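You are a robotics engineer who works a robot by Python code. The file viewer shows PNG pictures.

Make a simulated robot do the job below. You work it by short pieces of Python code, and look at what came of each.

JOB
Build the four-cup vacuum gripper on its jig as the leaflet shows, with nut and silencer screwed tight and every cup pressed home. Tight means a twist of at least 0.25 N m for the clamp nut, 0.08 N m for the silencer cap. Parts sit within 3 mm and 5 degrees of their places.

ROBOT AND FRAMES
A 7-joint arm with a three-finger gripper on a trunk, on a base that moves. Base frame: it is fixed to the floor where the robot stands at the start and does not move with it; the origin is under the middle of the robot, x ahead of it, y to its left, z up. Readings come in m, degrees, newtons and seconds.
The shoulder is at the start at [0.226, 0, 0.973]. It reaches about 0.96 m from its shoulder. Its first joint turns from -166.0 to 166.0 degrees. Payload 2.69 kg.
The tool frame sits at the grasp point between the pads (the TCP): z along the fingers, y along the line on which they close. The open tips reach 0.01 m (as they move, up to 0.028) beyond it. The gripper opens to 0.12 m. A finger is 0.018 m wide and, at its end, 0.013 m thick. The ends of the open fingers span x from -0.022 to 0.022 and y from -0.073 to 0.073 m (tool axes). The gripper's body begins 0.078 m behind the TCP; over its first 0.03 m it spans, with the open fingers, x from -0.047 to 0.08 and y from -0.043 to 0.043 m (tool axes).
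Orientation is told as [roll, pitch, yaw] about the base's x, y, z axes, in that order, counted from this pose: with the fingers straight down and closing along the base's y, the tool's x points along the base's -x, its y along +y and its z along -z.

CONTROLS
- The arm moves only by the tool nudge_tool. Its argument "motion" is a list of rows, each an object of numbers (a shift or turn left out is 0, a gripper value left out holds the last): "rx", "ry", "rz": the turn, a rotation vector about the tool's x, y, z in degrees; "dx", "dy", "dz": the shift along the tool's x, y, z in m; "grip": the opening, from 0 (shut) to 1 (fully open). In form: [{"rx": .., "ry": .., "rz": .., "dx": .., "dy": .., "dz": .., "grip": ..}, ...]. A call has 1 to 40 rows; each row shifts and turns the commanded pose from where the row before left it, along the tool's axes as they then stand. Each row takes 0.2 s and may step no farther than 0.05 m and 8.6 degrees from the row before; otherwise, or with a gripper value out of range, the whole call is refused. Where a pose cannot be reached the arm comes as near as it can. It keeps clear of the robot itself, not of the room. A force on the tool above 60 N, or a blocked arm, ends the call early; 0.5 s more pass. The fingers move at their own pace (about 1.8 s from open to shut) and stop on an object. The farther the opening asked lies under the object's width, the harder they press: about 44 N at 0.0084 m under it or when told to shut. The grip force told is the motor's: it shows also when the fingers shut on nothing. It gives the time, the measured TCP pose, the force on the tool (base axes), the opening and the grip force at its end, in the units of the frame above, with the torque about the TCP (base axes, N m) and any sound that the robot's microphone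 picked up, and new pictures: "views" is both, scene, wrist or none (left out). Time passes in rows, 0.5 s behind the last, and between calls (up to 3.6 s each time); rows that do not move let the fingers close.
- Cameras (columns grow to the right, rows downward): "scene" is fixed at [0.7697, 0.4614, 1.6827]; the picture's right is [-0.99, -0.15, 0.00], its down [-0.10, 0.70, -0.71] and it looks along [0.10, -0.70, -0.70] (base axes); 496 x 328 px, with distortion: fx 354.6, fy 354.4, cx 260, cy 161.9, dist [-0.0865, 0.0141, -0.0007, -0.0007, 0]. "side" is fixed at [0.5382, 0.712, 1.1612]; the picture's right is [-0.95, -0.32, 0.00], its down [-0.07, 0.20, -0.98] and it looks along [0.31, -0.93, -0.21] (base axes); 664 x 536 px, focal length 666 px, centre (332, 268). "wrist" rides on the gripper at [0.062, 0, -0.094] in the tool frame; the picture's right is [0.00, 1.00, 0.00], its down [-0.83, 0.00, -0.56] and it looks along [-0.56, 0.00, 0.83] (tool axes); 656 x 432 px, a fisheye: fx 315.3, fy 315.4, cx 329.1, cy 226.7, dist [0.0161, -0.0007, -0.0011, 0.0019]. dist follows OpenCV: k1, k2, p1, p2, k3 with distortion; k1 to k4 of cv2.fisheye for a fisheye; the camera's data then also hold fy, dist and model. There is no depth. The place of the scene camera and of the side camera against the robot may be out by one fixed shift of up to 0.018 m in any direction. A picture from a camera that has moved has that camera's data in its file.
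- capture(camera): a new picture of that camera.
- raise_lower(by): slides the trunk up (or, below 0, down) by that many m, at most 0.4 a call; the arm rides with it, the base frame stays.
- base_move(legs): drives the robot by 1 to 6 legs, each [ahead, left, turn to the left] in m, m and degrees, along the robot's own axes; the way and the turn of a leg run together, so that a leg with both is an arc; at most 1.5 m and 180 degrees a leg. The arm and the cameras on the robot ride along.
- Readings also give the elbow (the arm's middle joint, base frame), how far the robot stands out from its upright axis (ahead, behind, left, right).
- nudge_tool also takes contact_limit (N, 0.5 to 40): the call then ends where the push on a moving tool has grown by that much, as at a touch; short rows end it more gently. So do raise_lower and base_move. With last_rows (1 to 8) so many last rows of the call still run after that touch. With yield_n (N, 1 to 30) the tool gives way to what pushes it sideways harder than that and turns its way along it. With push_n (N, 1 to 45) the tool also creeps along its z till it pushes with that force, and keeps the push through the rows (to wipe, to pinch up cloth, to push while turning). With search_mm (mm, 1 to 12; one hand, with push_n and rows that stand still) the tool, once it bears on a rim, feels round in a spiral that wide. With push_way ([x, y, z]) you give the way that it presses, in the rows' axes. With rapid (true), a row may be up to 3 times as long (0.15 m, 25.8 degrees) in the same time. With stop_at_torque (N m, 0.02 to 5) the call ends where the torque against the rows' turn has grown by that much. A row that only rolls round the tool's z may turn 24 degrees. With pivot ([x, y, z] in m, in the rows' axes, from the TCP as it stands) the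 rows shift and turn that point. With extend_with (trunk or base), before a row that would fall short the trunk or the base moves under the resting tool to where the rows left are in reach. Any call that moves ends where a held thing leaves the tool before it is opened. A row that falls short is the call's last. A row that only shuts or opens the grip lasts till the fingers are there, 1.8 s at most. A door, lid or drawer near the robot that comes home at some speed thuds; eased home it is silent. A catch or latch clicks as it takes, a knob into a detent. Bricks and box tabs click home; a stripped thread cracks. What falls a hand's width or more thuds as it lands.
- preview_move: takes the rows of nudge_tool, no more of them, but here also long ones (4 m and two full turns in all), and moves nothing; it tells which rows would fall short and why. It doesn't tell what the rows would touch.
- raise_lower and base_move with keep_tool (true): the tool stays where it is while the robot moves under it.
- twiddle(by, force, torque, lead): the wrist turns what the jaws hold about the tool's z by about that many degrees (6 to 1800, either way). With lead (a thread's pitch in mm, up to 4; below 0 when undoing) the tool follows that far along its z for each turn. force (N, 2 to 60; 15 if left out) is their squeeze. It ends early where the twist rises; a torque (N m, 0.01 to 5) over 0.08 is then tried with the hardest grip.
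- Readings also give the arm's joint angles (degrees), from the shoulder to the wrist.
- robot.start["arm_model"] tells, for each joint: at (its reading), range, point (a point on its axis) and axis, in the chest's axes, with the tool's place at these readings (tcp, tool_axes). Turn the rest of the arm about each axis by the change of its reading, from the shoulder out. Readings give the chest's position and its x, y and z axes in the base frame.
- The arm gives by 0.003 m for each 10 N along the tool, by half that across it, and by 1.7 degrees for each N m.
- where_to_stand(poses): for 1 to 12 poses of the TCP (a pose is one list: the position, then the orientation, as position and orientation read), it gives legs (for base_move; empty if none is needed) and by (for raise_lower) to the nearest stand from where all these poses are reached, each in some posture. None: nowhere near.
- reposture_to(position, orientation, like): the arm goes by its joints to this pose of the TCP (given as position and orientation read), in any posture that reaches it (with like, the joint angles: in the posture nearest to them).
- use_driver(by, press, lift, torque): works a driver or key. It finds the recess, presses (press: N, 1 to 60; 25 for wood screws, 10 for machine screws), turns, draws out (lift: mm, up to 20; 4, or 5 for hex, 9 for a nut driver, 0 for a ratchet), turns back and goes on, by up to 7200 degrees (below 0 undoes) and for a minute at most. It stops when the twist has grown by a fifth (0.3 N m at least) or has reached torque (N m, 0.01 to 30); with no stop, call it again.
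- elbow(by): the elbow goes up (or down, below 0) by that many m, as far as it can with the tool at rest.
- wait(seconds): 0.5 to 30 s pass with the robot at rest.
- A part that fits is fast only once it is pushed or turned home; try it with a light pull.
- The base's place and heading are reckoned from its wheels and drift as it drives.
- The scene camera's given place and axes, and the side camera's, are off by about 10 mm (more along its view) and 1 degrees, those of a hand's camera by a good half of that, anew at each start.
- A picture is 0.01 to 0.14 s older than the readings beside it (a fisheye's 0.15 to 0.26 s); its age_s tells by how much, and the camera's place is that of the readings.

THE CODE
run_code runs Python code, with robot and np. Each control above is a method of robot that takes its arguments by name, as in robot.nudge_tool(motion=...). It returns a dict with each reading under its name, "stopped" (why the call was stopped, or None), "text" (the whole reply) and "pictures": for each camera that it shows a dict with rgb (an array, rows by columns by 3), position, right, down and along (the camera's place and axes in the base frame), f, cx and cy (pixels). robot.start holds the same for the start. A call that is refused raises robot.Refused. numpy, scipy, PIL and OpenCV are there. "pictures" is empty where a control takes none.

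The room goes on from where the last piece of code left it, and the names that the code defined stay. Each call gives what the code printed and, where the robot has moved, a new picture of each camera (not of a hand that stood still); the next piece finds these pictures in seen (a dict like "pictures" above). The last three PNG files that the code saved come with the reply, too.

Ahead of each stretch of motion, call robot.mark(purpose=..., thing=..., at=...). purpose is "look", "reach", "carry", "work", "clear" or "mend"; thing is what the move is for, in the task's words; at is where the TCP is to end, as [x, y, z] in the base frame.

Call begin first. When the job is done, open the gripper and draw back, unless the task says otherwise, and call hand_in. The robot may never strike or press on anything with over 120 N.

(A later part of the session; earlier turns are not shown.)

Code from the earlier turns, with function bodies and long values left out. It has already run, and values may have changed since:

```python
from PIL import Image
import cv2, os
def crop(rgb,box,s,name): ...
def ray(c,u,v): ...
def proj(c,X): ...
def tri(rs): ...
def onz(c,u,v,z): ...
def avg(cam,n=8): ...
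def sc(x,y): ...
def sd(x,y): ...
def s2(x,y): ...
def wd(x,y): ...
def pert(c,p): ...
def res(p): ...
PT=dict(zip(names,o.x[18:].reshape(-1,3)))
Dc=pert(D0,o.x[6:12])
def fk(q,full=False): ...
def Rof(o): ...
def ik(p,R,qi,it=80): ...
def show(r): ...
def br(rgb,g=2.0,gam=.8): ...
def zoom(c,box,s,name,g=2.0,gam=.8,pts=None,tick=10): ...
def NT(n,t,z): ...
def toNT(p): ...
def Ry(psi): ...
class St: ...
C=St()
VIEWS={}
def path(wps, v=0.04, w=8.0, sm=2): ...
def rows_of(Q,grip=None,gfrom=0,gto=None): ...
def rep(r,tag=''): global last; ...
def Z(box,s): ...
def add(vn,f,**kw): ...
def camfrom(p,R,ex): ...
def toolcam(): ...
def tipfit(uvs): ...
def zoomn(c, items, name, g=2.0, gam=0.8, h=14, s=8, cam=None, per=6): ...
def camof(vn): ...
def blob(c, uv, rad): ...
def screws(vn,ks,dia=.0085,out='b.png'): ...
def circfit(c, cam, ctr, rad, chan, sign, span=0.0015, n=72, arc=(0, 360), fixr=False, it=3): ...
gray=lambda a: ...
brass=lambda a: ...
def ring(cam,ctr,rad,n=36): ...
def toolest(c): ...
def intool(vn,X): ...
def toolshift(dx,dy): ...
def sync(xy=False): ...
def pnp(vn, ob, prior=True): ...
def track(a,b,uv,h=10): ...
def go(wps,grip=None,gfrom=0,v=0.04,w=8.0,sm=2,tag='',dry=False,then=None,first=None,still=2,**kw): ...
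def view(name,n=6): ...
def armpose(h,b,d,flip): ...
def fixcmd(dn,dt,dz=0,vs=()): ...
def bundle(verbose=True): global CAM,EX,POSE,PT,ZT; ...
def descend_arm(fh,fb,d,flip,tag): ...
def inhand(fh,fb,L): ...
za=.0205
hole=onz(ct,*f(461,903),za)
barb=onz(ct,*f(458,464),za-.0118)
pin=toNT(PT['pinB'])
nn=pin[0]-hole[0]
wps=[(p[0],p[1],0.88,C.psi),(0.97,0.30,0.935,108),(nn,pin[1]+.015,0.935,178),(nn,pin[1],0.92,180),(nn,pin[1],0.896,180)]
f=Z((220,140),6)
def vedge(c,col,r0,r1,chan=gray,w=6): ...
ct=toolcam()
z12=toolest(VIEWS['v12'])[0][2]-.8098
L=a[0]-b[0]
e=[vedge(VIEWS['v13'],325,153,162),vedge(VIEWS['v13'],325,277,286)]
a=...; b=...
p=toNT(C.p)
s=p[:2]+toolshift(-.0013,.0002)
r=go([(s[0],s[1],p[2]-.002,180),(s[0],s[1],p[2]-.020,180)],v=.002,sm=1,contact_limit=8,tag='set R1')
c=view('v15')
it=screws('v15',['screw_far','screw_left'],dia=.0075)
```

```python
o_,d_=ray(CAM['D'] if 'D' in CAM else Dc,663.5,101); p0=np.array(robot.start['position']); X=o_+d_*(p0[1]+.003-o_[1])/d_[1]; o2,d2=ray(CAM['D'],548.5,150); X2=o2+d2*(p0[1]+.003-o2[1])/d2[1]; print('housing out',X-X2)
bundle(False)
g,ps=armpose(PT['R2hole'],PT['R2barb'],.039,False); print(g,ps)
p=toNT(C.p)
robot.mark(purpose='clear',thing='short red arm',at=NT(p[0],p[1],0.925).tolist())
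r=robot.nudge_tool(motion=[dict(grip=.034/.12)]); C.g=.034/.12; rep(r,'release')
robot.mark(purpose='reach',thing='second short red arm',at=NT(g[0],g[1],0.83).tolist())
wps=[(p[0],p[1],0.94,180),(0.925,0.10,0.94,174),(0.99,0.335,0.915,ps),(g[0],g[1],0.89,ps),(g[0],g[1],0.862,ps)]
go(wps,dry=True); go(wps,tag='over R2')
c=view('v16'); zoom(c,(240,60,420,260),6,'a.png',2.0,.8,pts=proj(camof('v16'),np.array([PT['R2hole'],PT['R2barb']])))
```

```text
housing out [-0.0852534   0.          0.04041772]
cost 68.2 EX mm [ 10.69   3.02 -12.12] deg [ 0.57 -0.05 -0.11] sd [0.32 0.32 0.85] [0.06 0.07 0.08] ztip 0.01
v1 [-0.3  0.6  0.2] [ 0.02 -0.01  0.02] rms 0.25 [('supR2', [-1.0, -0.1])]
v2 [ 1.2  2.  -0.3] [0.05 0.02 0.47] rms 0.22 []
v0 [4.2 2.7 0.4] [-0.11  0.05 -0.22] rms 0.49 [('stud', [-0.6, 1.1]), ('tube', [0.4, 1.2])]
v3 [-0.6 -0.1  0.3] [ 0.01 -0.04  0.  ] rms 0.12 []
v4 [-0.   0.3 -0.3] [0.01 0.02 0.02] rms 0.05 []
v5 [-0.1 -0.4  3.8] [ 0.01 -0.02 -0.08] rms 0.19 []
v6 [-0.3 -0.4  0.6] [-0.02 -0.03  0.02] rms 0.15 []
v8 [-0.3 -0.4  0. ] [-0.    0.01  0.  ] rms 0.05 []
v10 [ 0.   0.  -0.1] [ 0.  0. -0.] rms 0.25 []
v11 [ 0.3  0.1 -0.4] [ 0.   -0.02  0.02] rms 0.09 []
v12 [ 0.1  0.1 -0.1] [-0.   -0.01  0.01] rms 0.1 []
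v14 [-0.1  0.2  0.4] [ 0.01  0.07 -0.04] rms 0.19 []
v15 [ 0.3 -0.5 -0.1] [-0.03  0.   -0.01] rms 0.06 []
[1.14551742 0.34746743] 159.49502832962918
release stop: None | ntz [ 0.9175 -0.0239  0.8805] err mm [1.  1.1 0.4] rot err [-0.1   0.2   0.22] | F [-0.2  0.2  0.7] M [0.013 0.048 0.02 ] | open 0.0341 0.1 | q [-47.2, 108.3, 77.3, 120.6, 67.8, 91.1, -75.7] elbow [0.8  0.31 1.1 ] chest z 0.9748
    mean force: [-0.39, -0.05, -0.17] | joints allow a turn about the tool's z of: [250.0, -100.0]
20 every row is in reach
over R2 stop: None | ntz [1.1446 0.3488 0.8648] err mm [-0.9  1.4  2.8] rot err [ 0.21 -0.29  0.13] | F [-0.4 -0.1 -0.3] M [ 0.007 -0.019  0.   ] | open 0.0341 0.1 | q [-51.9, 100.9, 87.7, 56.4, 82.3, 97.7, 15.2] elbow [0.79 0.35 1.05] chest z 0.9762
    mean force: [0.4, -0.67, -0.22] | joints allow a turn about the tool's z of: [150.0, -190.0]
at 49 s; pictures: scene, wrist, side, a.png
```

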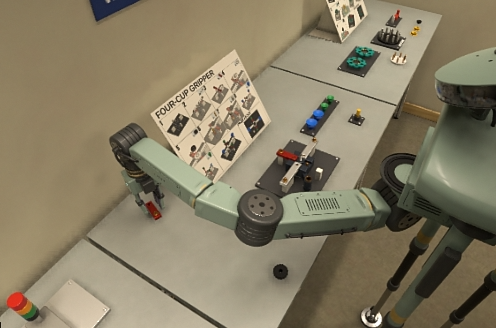

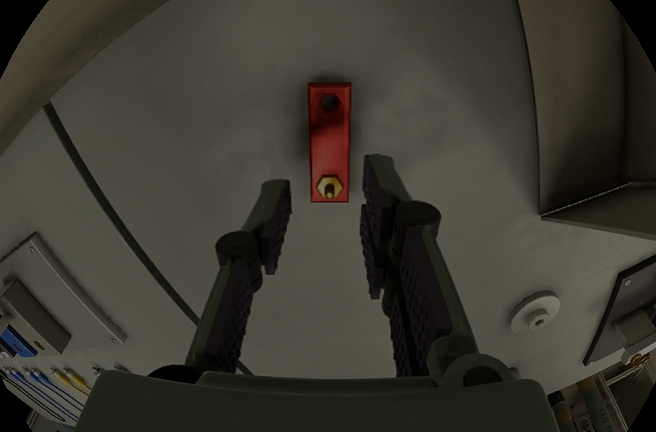

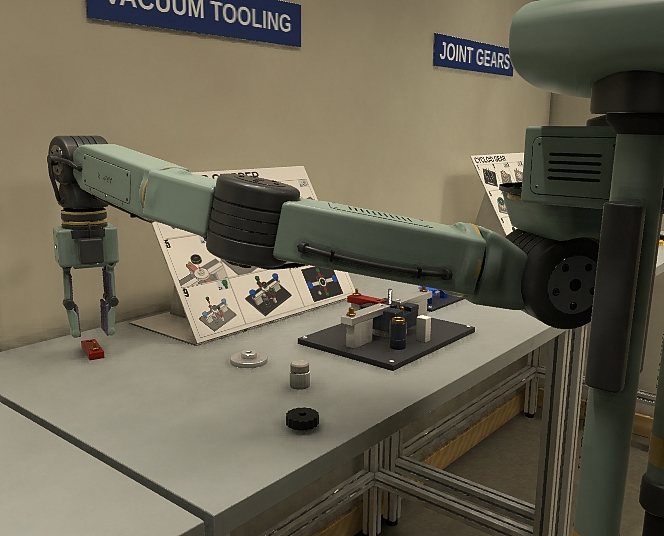

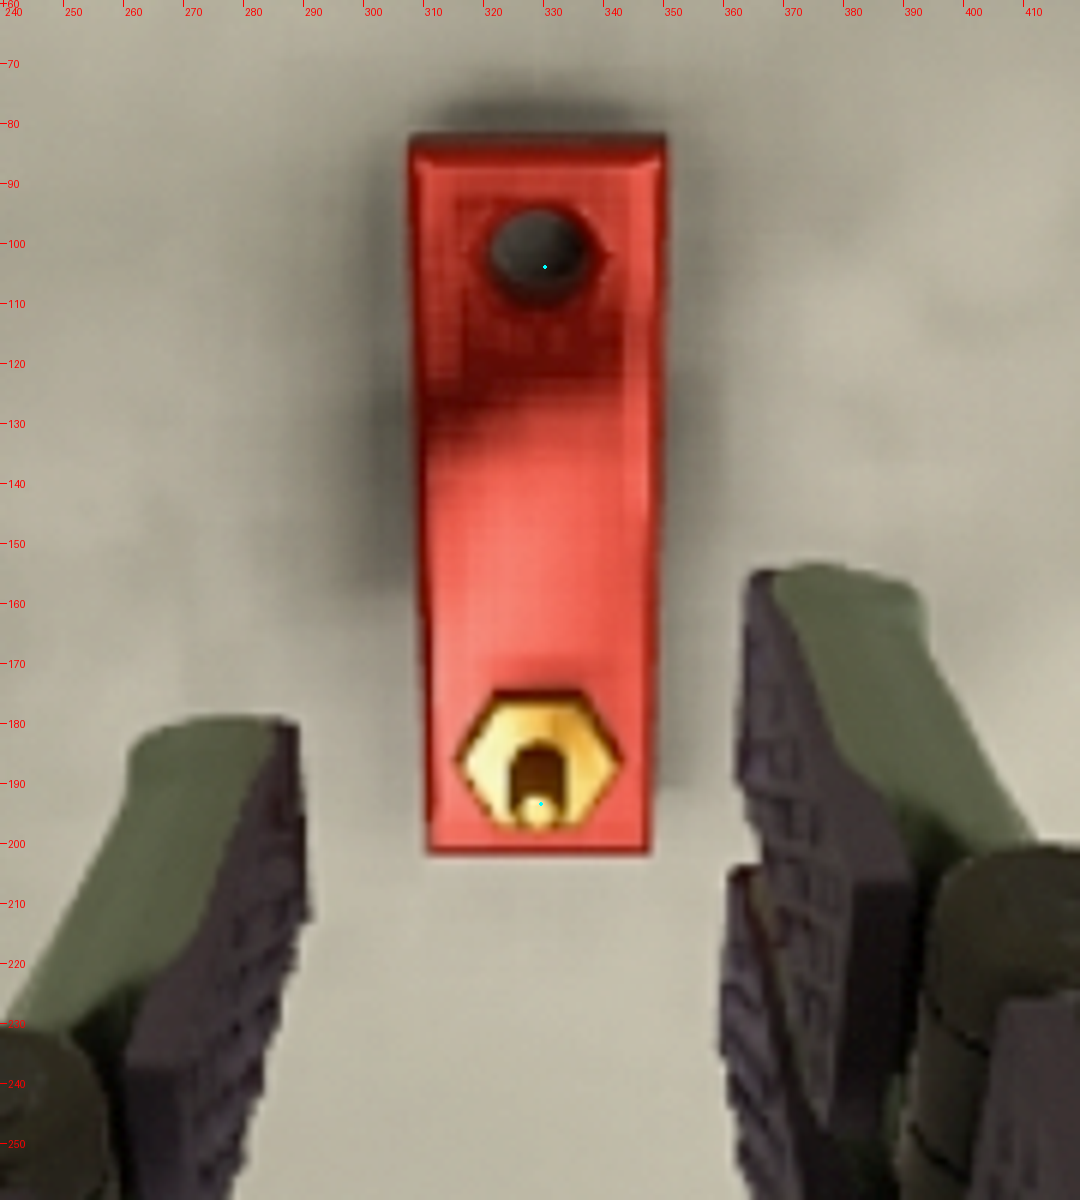

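```python
f=Z((240,60),6); add('v16',f,R2hole=(540,257),R2barb=(538,812))
descend_arm(f(540,257),f(538,812),.039,False,'grasp R2')
c=view('v17'); zoom(c,(260,80,390,250),7,'a.png',2,.8)
```

```text
[0.04119607 0.00169499 0.0522    ] [-0.00527044  0.00173551  0.0405    ] 0.04646652966085104
[0.00219608 0.001729  ] 0.04996159753092899
grasp R2 stop: None | ntz [1.1461 0.3469 0.8315] err mm [-0.9  1.9  1.9] rot err [ 0.21 -0.29  0.18] | F [-0.7  0.5 -0.3] M [ 0.046 -0.035  0.   ] | open 0.0221 38.3 | q [-52.5, 98.4, 89.0, 58.5, 83.5, 95.0, 14.0] elbow [0.79 0.35 1.03] chest z 0.9762
    mean force: [-0.22, 0.1, 0.19] | joints allow a turn about the tool's z of: [150.0, -190.0]
at 51 s; pictures: scene, wrist, side, a.png
```

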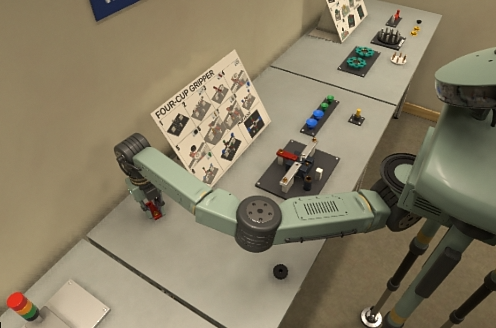

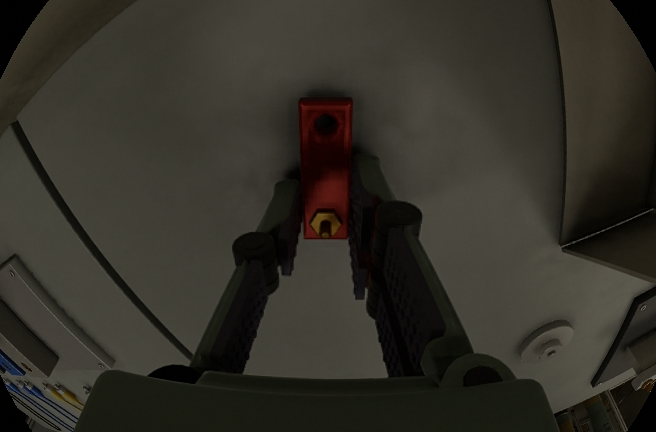

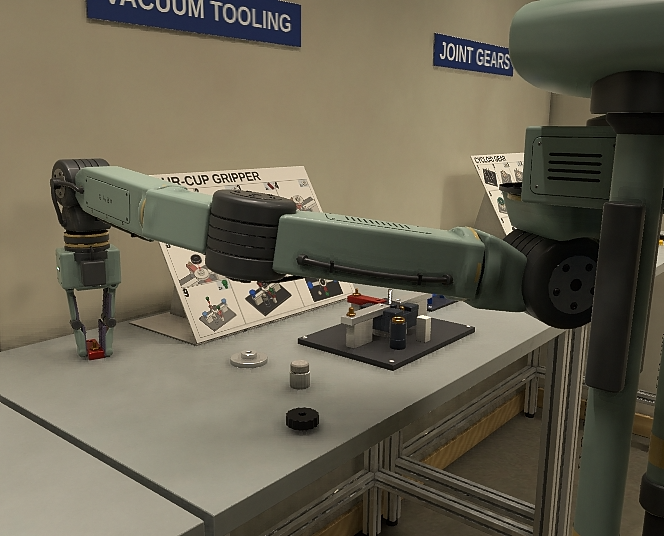

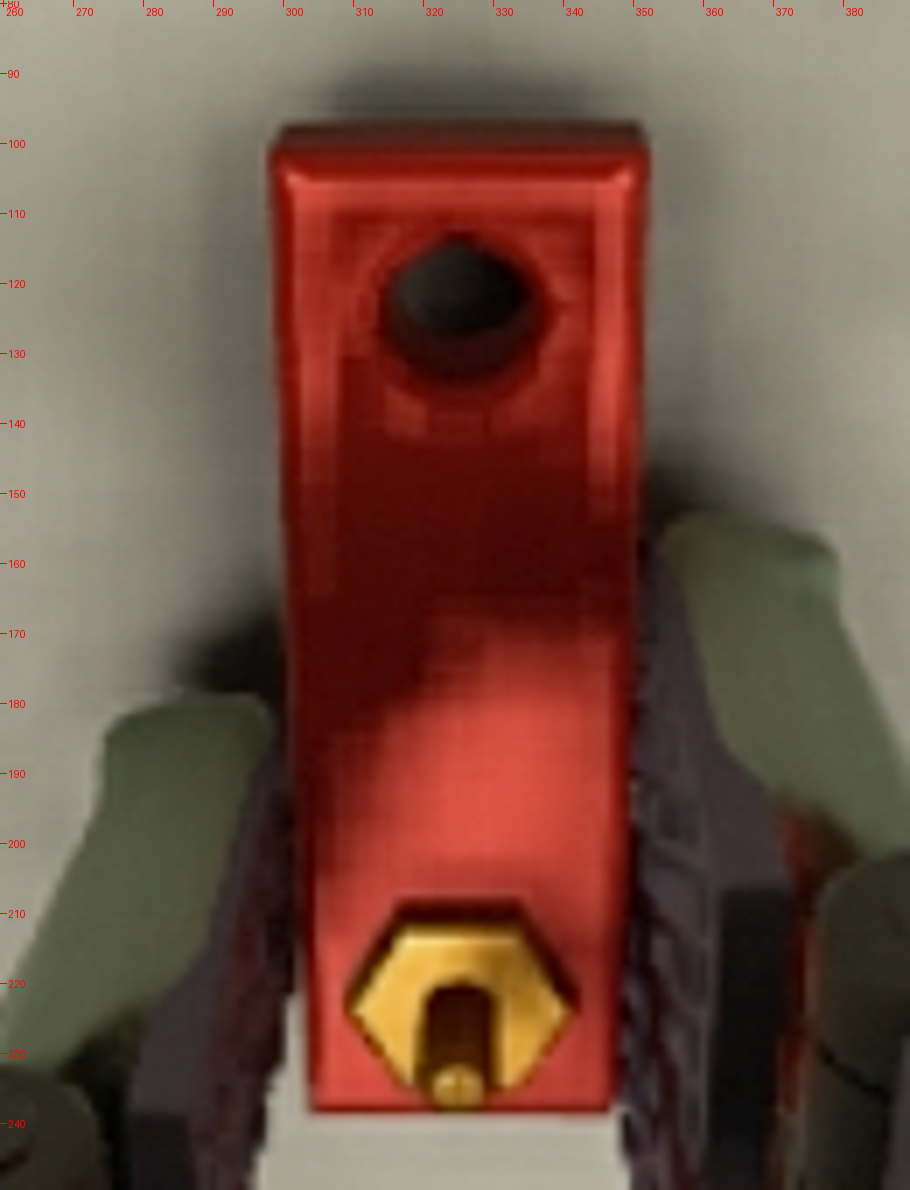

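```python
f=Z((260,80),7); ct=toolcam(); za=.0205; hole=onz(ct,*f(461,310),za); barb=onz(ct,*f(458,1086),za-.0118); print(hole,barb)
pin=toNT(PT['pinF']); p=toNT(C.p); nn=pin[0]-hole[0]
robot.mark(purpose='carry',thing='second short red arm',at=NT(nn,pin[1],0.88).tolist())
wps=[(p[0],p[1],0.88,C.psi),(0.98,0.31,0.92,165),(nn+.005,pin[1]+.02,0.935,180),(nn,pin[1],0.92,180),(nn,pin[1],0.896,180)]
go(wps,dry=True); go(wps,tag='over pinF')
c=view('v18'); zoom(c,(220,0,440,200),6,'a.png',2.0,.8,pts=proj(camof('v18'),np.array([PT[k] for k in('pinR','pinF','pinB','stud','pinL')])))
```

```text
[0.03846319 0.00029072 0.0205    ] [-0.00841741  0.00016439  0.0087    ]
20 every row is in reach
over pinF stop: None | ntz [ 0.7918 -0.0251  0.8956] err mm [-0.4  0.1 -0.4] rot err [ 0.1  -0.2   0.22] | F [-0.2  0.6 -1.4] M [0.028 0.011 0.   ] | open 0.0221 43.8 | q [-51.8, 108.7, 64.7, 139.3, 59.2, 91.2, -92.2] elbow [0.77 0.34 1.11] chest z 0.9762
    mean force: [0.19, 0.07, -0.85] | joints allow a turn about the tool's z of: [270.0, -90.0]
at 55 s; pictures: scene, wrist, side, a.png
```

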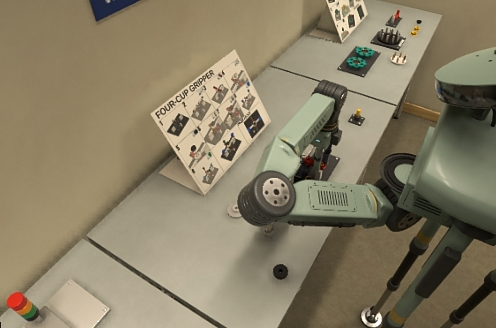

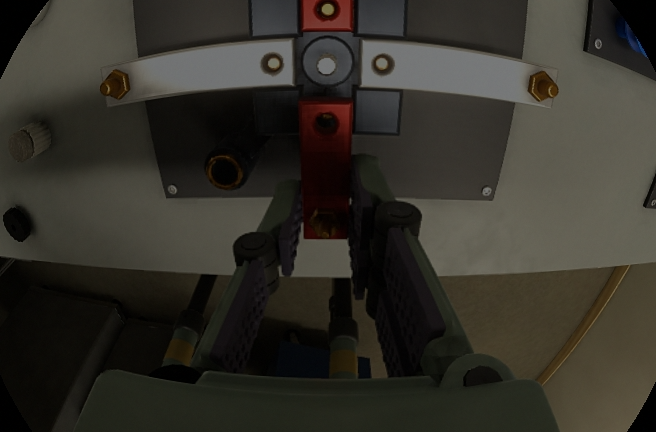

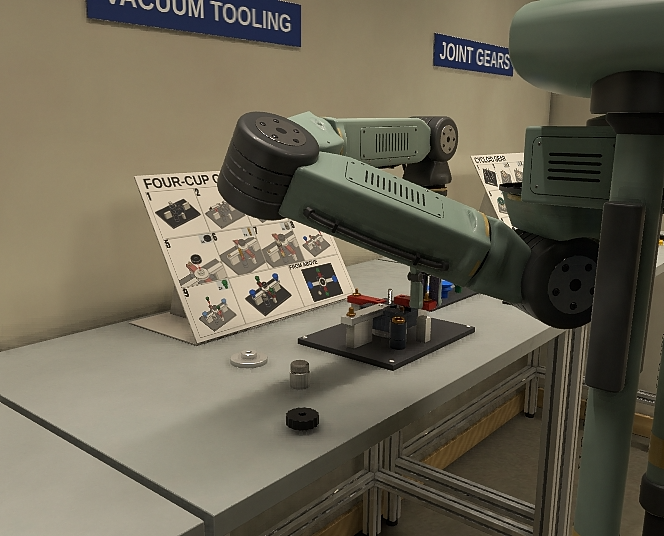

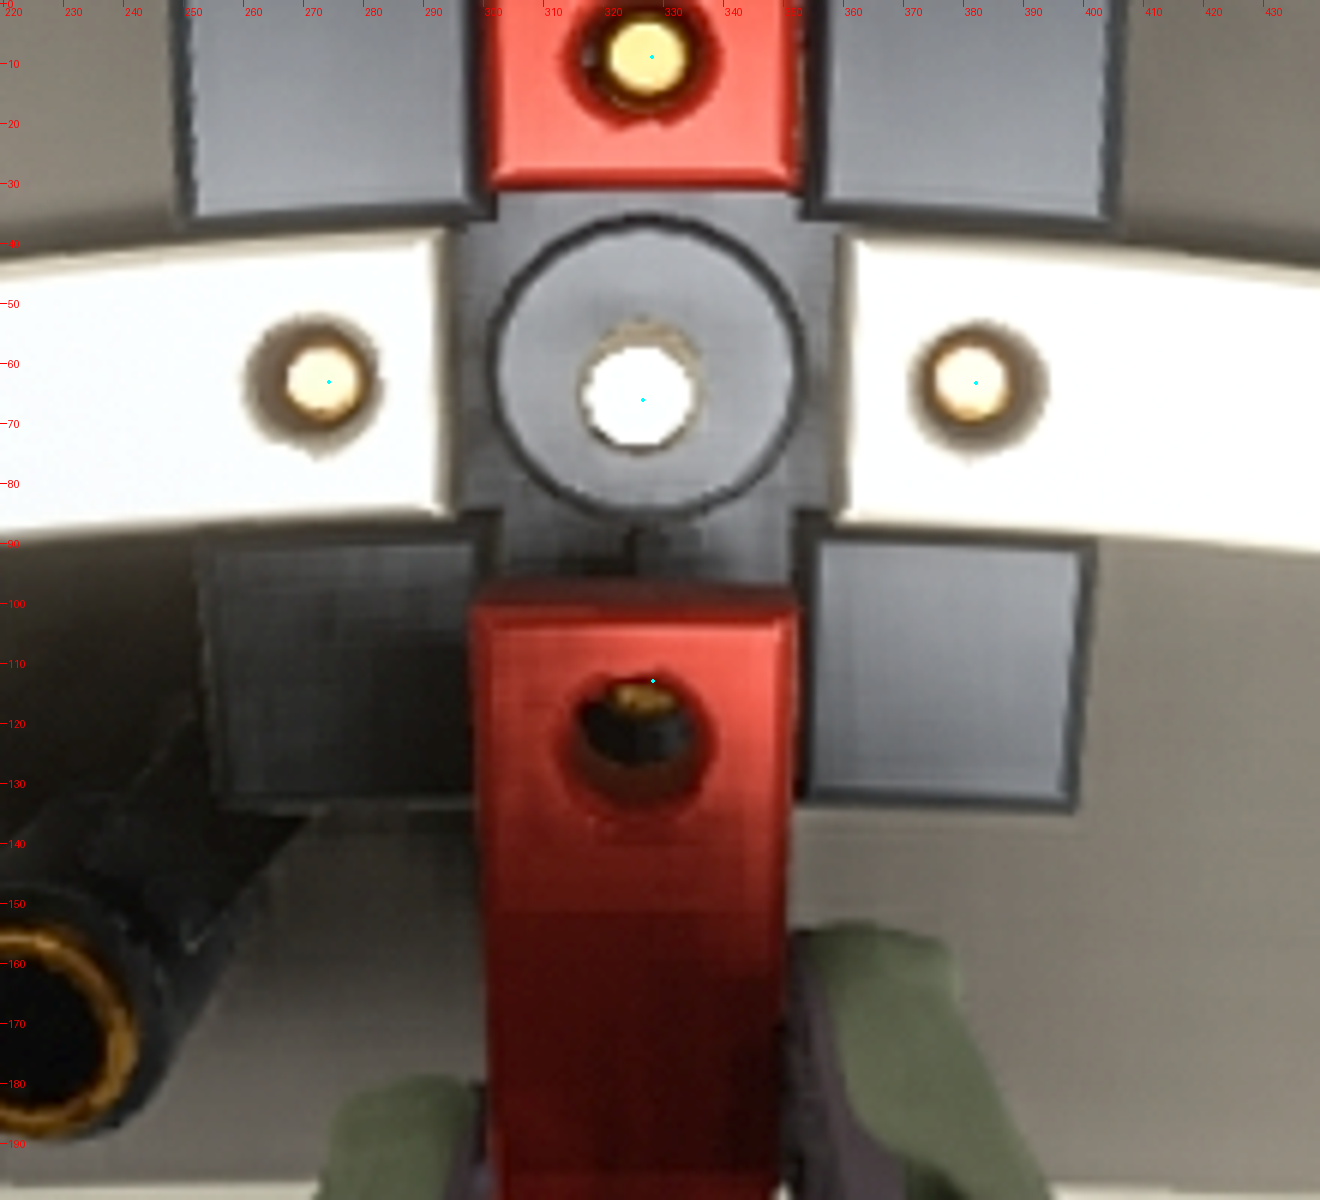

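```python
f=Z((220,0),6); c=VIEWS['v18']
pnp('v18',dict(pinL=f(323,381),pinR=f(970,382),pinB=f(646,57),stud=f(638,398)))
ct=toolcam(); hole=onz(ct,*f(637,741),za); pin=intool('v18',PT['pinF']); print(hole,pin,intool('v18',PT['supL1'])[2])
d=(pin-hole)[:2]; assert np.abs(d).max()<.002
p=toNT(C.p); s=p[:2]+toolshift(*d)
r=go([(s[0],s[1],p[2]-.002,180),(s[0],s[1],p[2]-.020,180)],v=.002,sm=1,contact_limit=8,tag='set R2')
if r['stopped']: sync()
c=view('v19'); zoom(c,(220,0,440,200),6,'a.png',2.0,.8); zoom(avg('side'),(320,270,450,370),9,'b.png',1.2,.9)
im=Image.new('RGB',(1440,840)); 
zoom(VIEWS['v18'],(90,55,150,125),12,'t1.png');zoom(VIEWS['v18'],(510,55,570,125),12,'t2.png'); im.paste(Image.open('t1.png'),(0,0)); im.paste(Image.open('t2.png'),(720,0)); os.remove('t1.png');os.remove('t2.png'); im.save('c.png')
```

```text
v18 pose-est mm [-0.1 -0.4  0.2] deg [-0.03 -0.01  0.  ] pose-cmd [-0.2  0.8  0.4] res px [ 0.1  0.1 -0.  -0.1  0.1 -0.1 -0.2  0.1]
[0.03880006 0.00041777 0.0205    ] [0.03860725 0.00088295 0.0398055 ] 0.04861107660541748
set R2 stop: stopped in row 12: the force on the tool changed by as much as was asked; the commanded pose now lies on the row's line, as far along as the tool got | ntz [ 0.7926 -0.0271  0.88  ] err mm [ 0.5 -1.4  4. ] rot err [ 0.2  -0.2   0.12] | F [ 0.2  0.4 -0.2] M [ 0.006 -0.041  0.02 ] | open 0.0221 43.2 | q [-51.6, 108.2, 67.2, 140.4, 61.4, 89.7, -92.5] elbow [0.77 0.33 1.1 ] chest z 0.9761
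    joints allow a turn about the tool's z of: [270.0, -80.0] | stopped in row 12: the force on the tool changed by as much as was asked; the commanded pose now lies on the row's line, as far along as the tool got
at 58 s; pictures: scene, wrist, side, a.png, b.png, c.png
```

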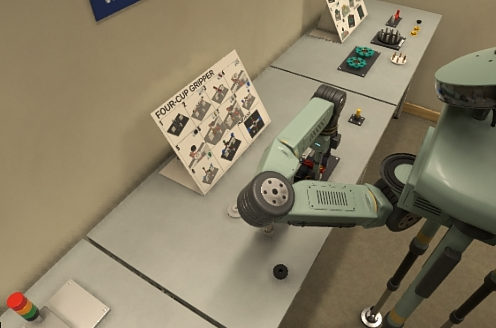

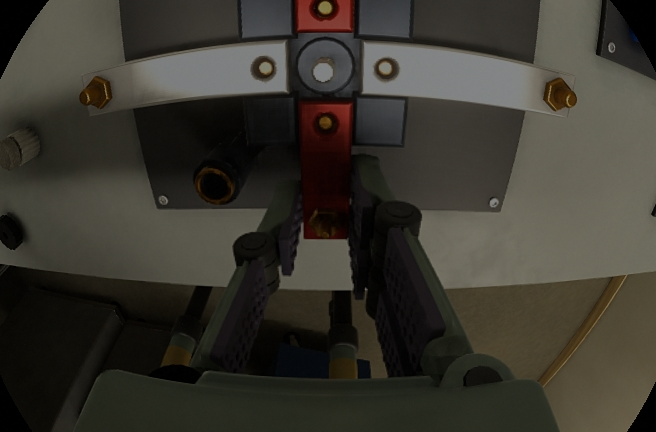

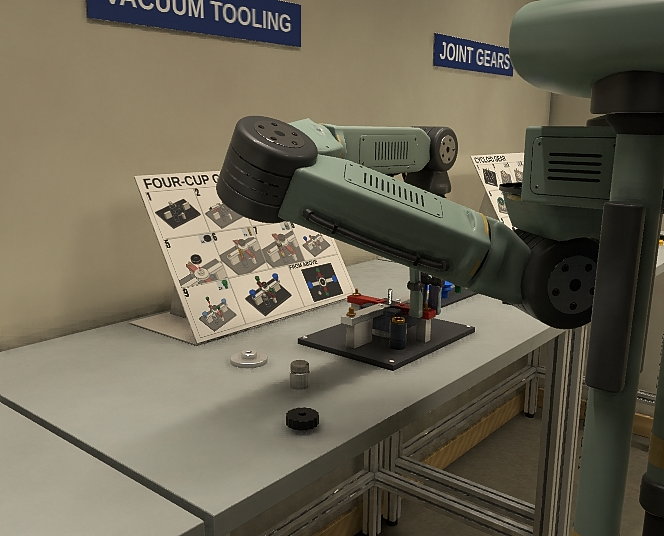

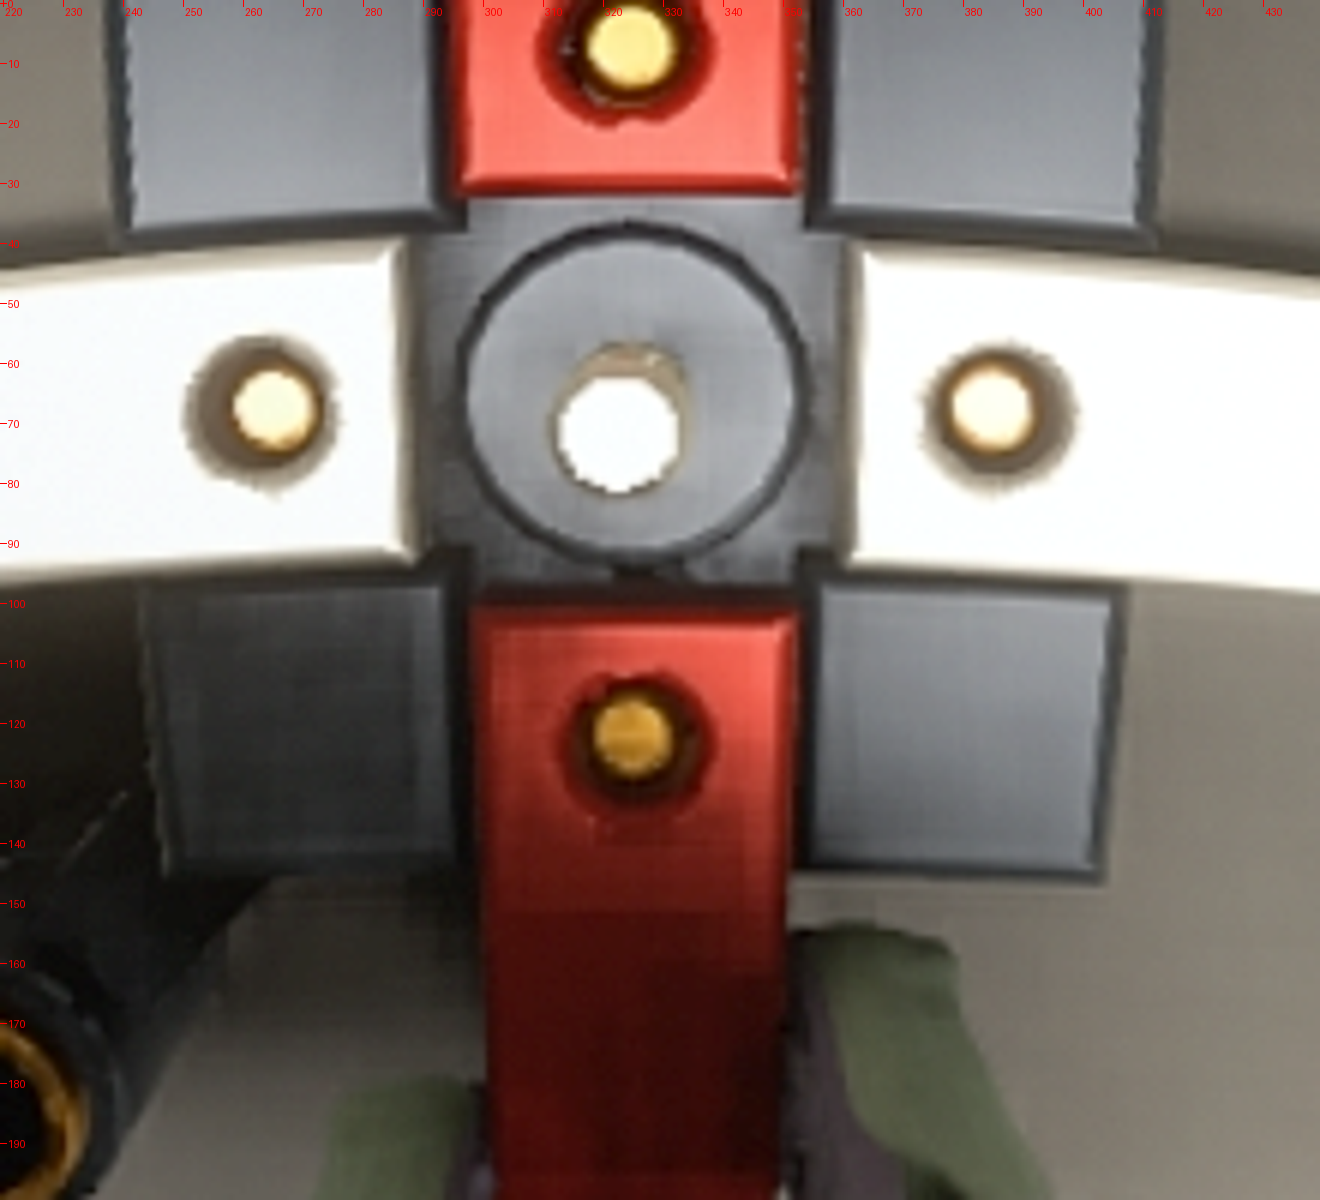

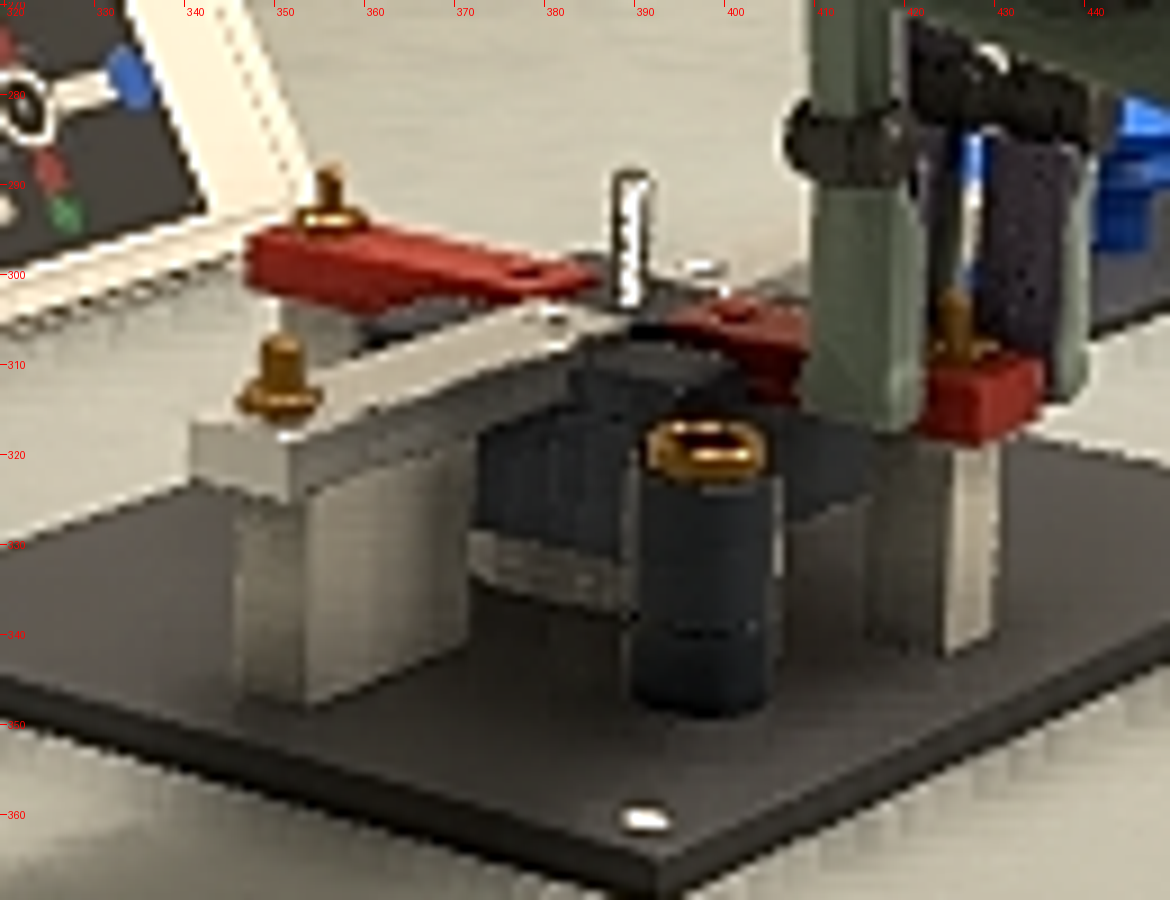

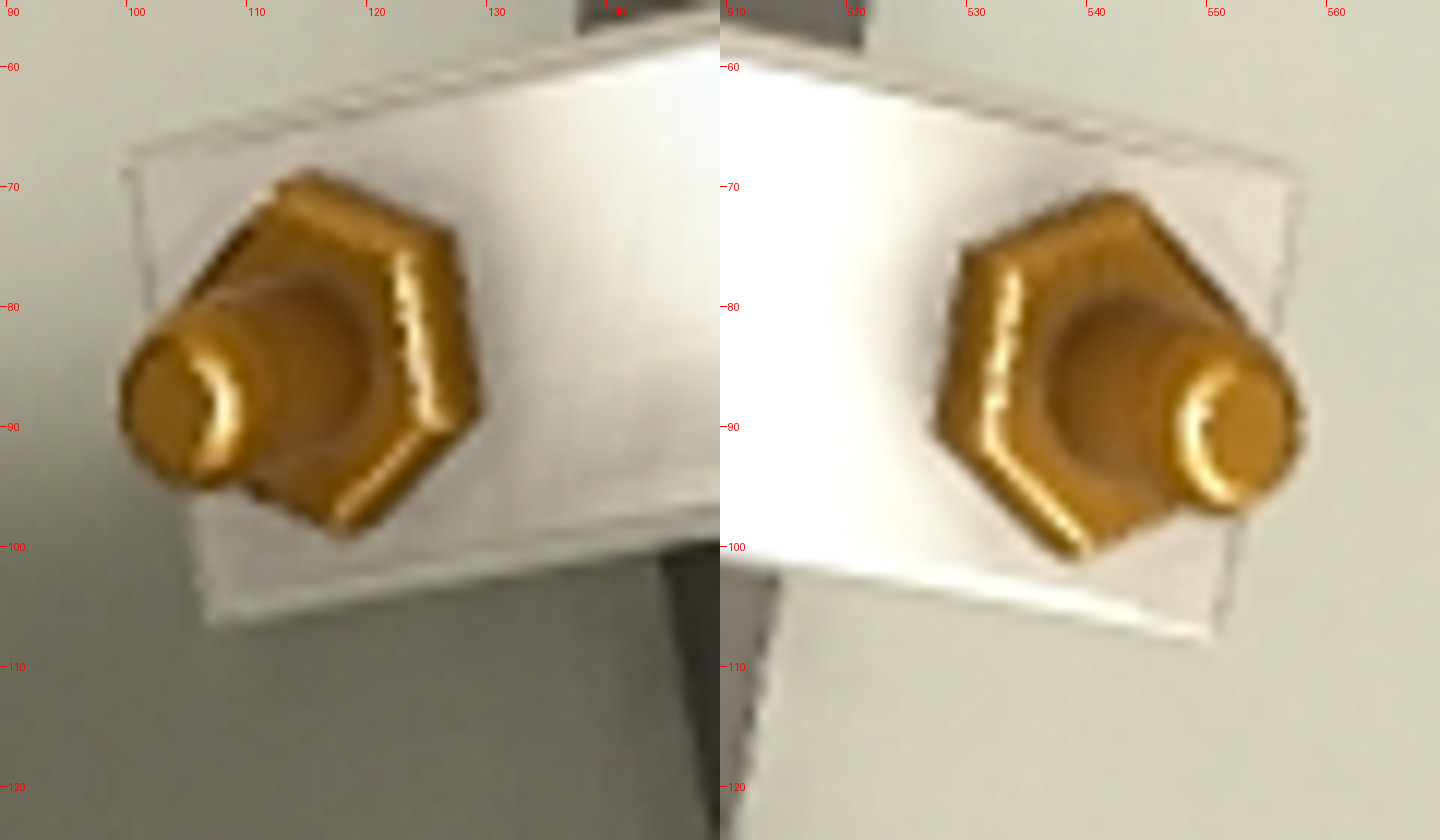

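```python
add('v18',Z((90,55),12),barbL=(168,408)); add('v18',Z((510,55),12),barbR=(1243-720,428))
def mosaic(items,name,H=600):
    ims=[]
    for c,box,g in items:
        s=H/(box[3]-box[1]); zoom(c,box,s,'t.png',g,.8); ims.append(Image.open('t.png').copy())
    os.remove('t.png'); out=Image.new('RGB',(sum(i.width for i in ims),H)); x=0
    for i in ims: out.paste(i,(x,0)); x+=i.width
    out.save(name)
D1=avg('side',10)
mosaic([(D1,(220,335,280,385),1.1),(D1,(275,395,330,445),2.5),(D1,(280,350,320,400),1.1)],'a.png',500)
mosaic([(VIEWS['v17'],(505,305,590,380),2.5),(VIEWS['v15'],(5,100,80,185),2.2),(VIEWS['v9'],(550,175,640,265),2.2)],'b.png',500)
mosaic([(VIEWS['v15'],(30,285,85,340),4),(VIEWS['v9'],(455,310,515,370),4),(VIEWS['v18'],(0,195,45,250),4)],'c.png',500)
```

```text
at 58 s; pictures: a.png, b.png, c.png
```

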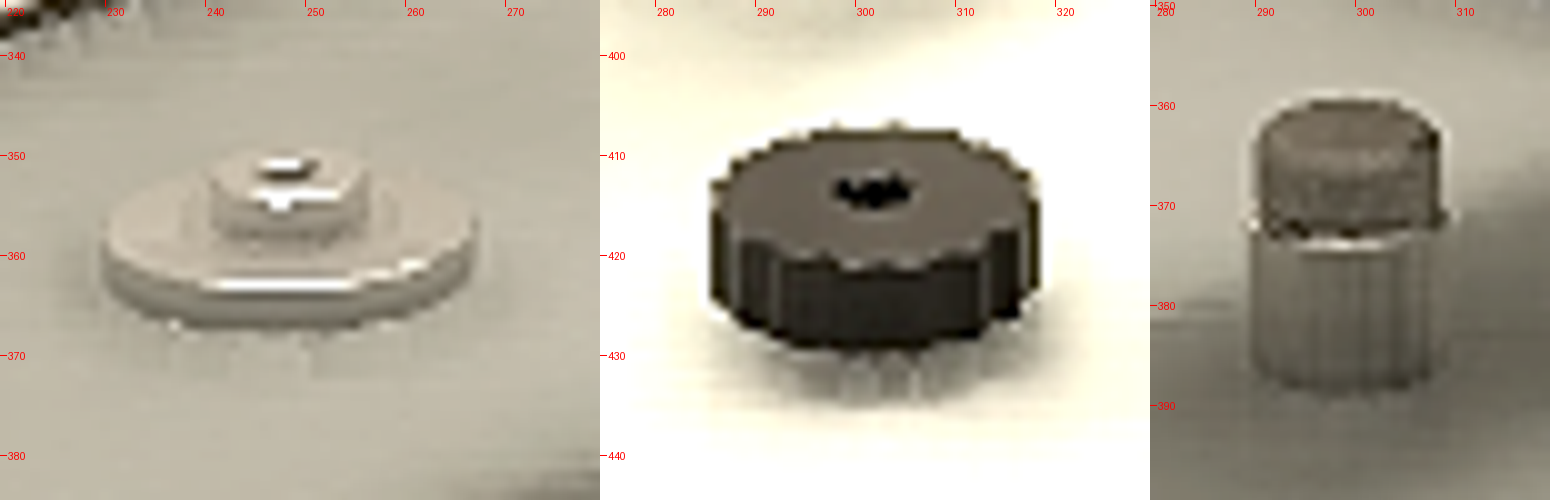

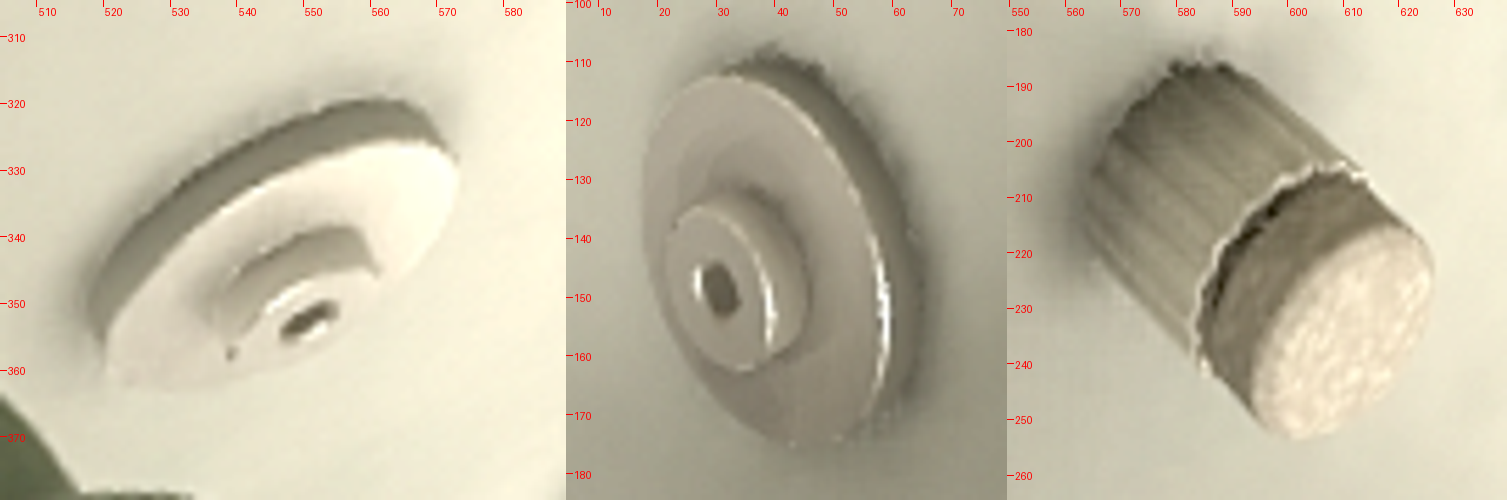

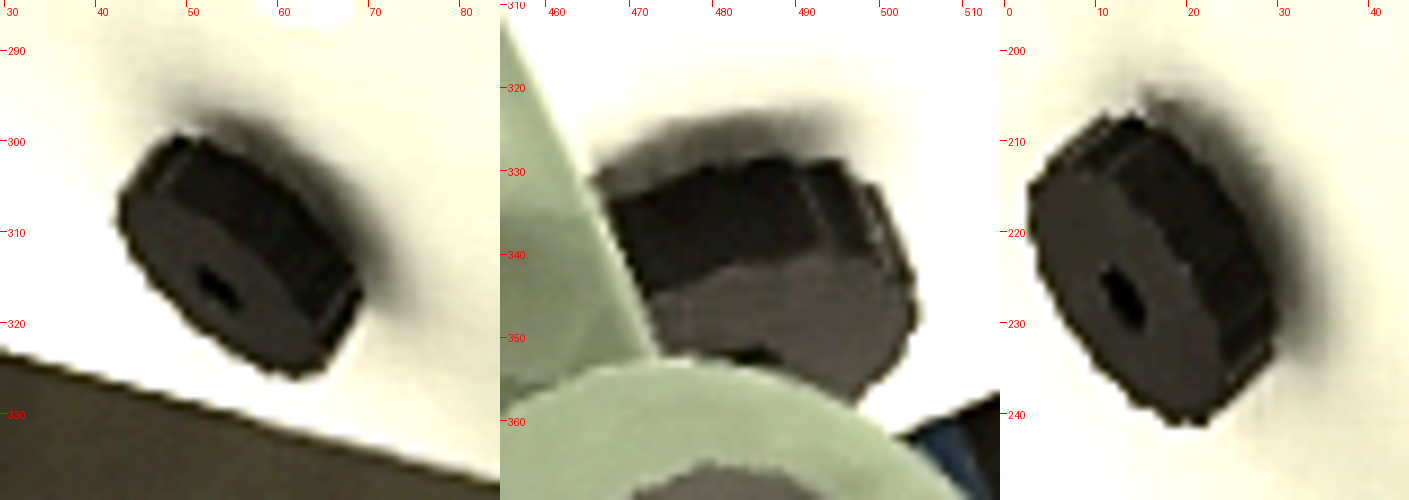

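```python
f=Z((220,0),6); add('v19',f,pinL=(273,409),pinR=(992,409),pinB=(631,46),pinF=(632,735),stud=(617,436))
add('v17',Z((505,305),500/75),disc=(309,321)); add('v15',Z((5,100),500/85),disc=(718-566,290)); add('v9',Z((550,175),500/90),sil=(1343-1007,331))
add('v15',Z((30,285),500/55),nut=(220,289)); add('v18',Z((0,195),500/55),nut=(1125-1000,300))
bundle()
g=toNT(PT['disc']); p=toNT(C.p)
robot.mark(purpose='clear',thing='second short red arm',at=NT(p[0],p[1],0.925).tolist())
r=robot.nudge_tool(motion=[dict(grip=.036/.12)]); C.g=.036/.12; rep(r,'release')
robot.mark(purpose='reach',thing='clamp disc',at=NT(g[0],g[1],0.836).tolist())
wps=[(p[0],p[1],0.935,180),(0.87,0.11,0.935,180),(g[0],g[1],0.90,180),(g[0],g[1],0.865,180)]
go(wps,tag='over disc')
c=view('v20'); zoom(c,(240,100,420,260),7,'a.png',1.6,.9,pts=proj(camof('v20'),np.array([PT['disc']])))
```

```text
cost 75.2 EX mm [ 10.7    3.06 -12.08] deg [ 0.57 -0.06 -0.11] sd [0.28 0.27 0.84] [0.05 0.07 0.07] ztip 0.01
v1 [-0.5  0.5  0.3] [ 0.03 -0.02  0.03] rms 0.27 [('supR2', [-1.0, -0.1])]
v2 [ 1.1  1.9 -0.3] [0.06 0.   0.48] rms 0.25 [('sil', [1.4, 0.1])]
v0 [4.1 2.3 0.5] [-0.1   0.05 -0.19] rms 0.49 [('stud', [-0.6, 1.1]), ('tube', [0.4, 1.2])]
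v3 [-0.6 -0.1  0.2] [ 0.01 -0.04  0.01] rms 0.12 []
v4 [-0.   0.3 -0.3] [0.01 0.02 0.01] rms 0.05 []
v5 [-0.1 -0.5  3.7] [ 0.01 -0.02 -0.08] rms 0.19 []
v6 [-0.2 -0.4  0.3] [-0.01 -0.04  0.01] rms 0.17 []
v8 [-0.3 -0.4  0. ] [-0.01  0.01  0.  ] rms 0.05 []
v9 [-0.   0.2 -0.2] [ 0.01 -0.01 -0.01] rms 0.05 []
v10 [ 0.1  0.  -0.1] [-0. -0.  0.] rms 0.28 []
v11 [ 0.3  0.1 -0.4] [ 0.   -0.02  0.02] rms 0.09 []
v12 [0.2 0.2 0.1] [-0.02 -0.02  0.02] rms 0.25 []
v14 [-0.2  0.2  0.5] [ 0.02  0.06 -0.04] rms 0.18 []
v15 [ 0.3 -0.4  0. ] [-0.   -0.01 -0.03] rms 0.11 []
v16 [-0.2 -0.1 -0.2] [0.   0.   0.01] rms 0.17 []
v17 [ 0.1 -0.1 -0.1] [ 0.   -0.01  0.02] rms 0.06 []
v18 [-0.1 -0.3 -0. ] [-0.05 -0.   -0.04] rms 0.08 []
v19 [0.3 0.2 0.3] [-0.    0.01  0.03] rms 0.18 []
stud [0.8549, -0.025, 0.8832]; tube [0.7997, 0.0299, 0.8544]; nut [0.7349, 0.3227, 0.8148]; sil [0.8241, 0.2291, 0.8299]; yel [0.7852, -0.3857, 0.8497]; b1 [0.9148, -0.2442, 0.8352]; b2 [0.9146, -0.3046, 0.8349]; g1 [0.9146, -0.364, 0.8354]; g2 [0.914, -0.4228, 0.8356]; disc [0.9463, 0.2104, 0.814]; L1hole [0.8626, 0.3862, 0.81]; L1barb [0.9324, 0.3477, 0.8216]; R1hole [1.0777, 0.4358, 0.8101]; R1barb [1.0692, 0.3901, 0.8222]; R2hole [1.1827, 0.3338, 0.81]; R2barb [1.1391, 0.3499, 0.8222]; L2hole [0.7503, -0.2201, 0.8101]; L2barb [0.813, -0.2706, 0.8221]; pinF [0.8308, -0.0252, 0.8567]; pinL [0.8547, -0.0011, 0.8567]; pinB [0.8787, -0.025, 0.8567]; pinR [0.8547, -0.049, 0.8567]; supF1 [0.7791, -0.0332, 0.848]; supL1 [0.8466, 0.0333, 0.848]; supB1 [0.9127, -0.0327, 0.848]
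release stop: None | ntz [ 0.7926 -0.0271  0.88  ] err mm [ 0.5 -1.4  0. ] rot err [ 0.2  -0.2   0.12] | F [-0.5  0.7  1. ] M [-0.022  0.002  0.01 ] | open 0.036 0.0 | q [-51.6, 108.2, 67.2, 140.4, 61.4, 89.7, -92.6] elbow [0.77 0.33 1.1 ] chest z 0.9762
    mean force: [-0.02, 0.05, 0.23] | joints allow a turn about the tool's z of: [270.0, -80.0]
over disc stop: None | ntz [0.9442 0.2097 0.8679] err mm [-2.1 -0.7  2.9] rot err [ 0.2  -0.3   0.12] | F [ 0.2 -0.1  0.6] M [ 0.013 -0.006 -0.01 ] | open 0.036 0.1 | q [-76.4, 101.4, 77.8, 116.4, 74.5, 95.5, -42.1] elbow [0.66 0.42 1.06] chest z 0.9794
    mean force: [-0.1, 0.17, -0.19] | joints allow a turn about the tool's z of: [210.0, -110.0]
at 62 s; pictures: scene, wrist, side, a.png
```

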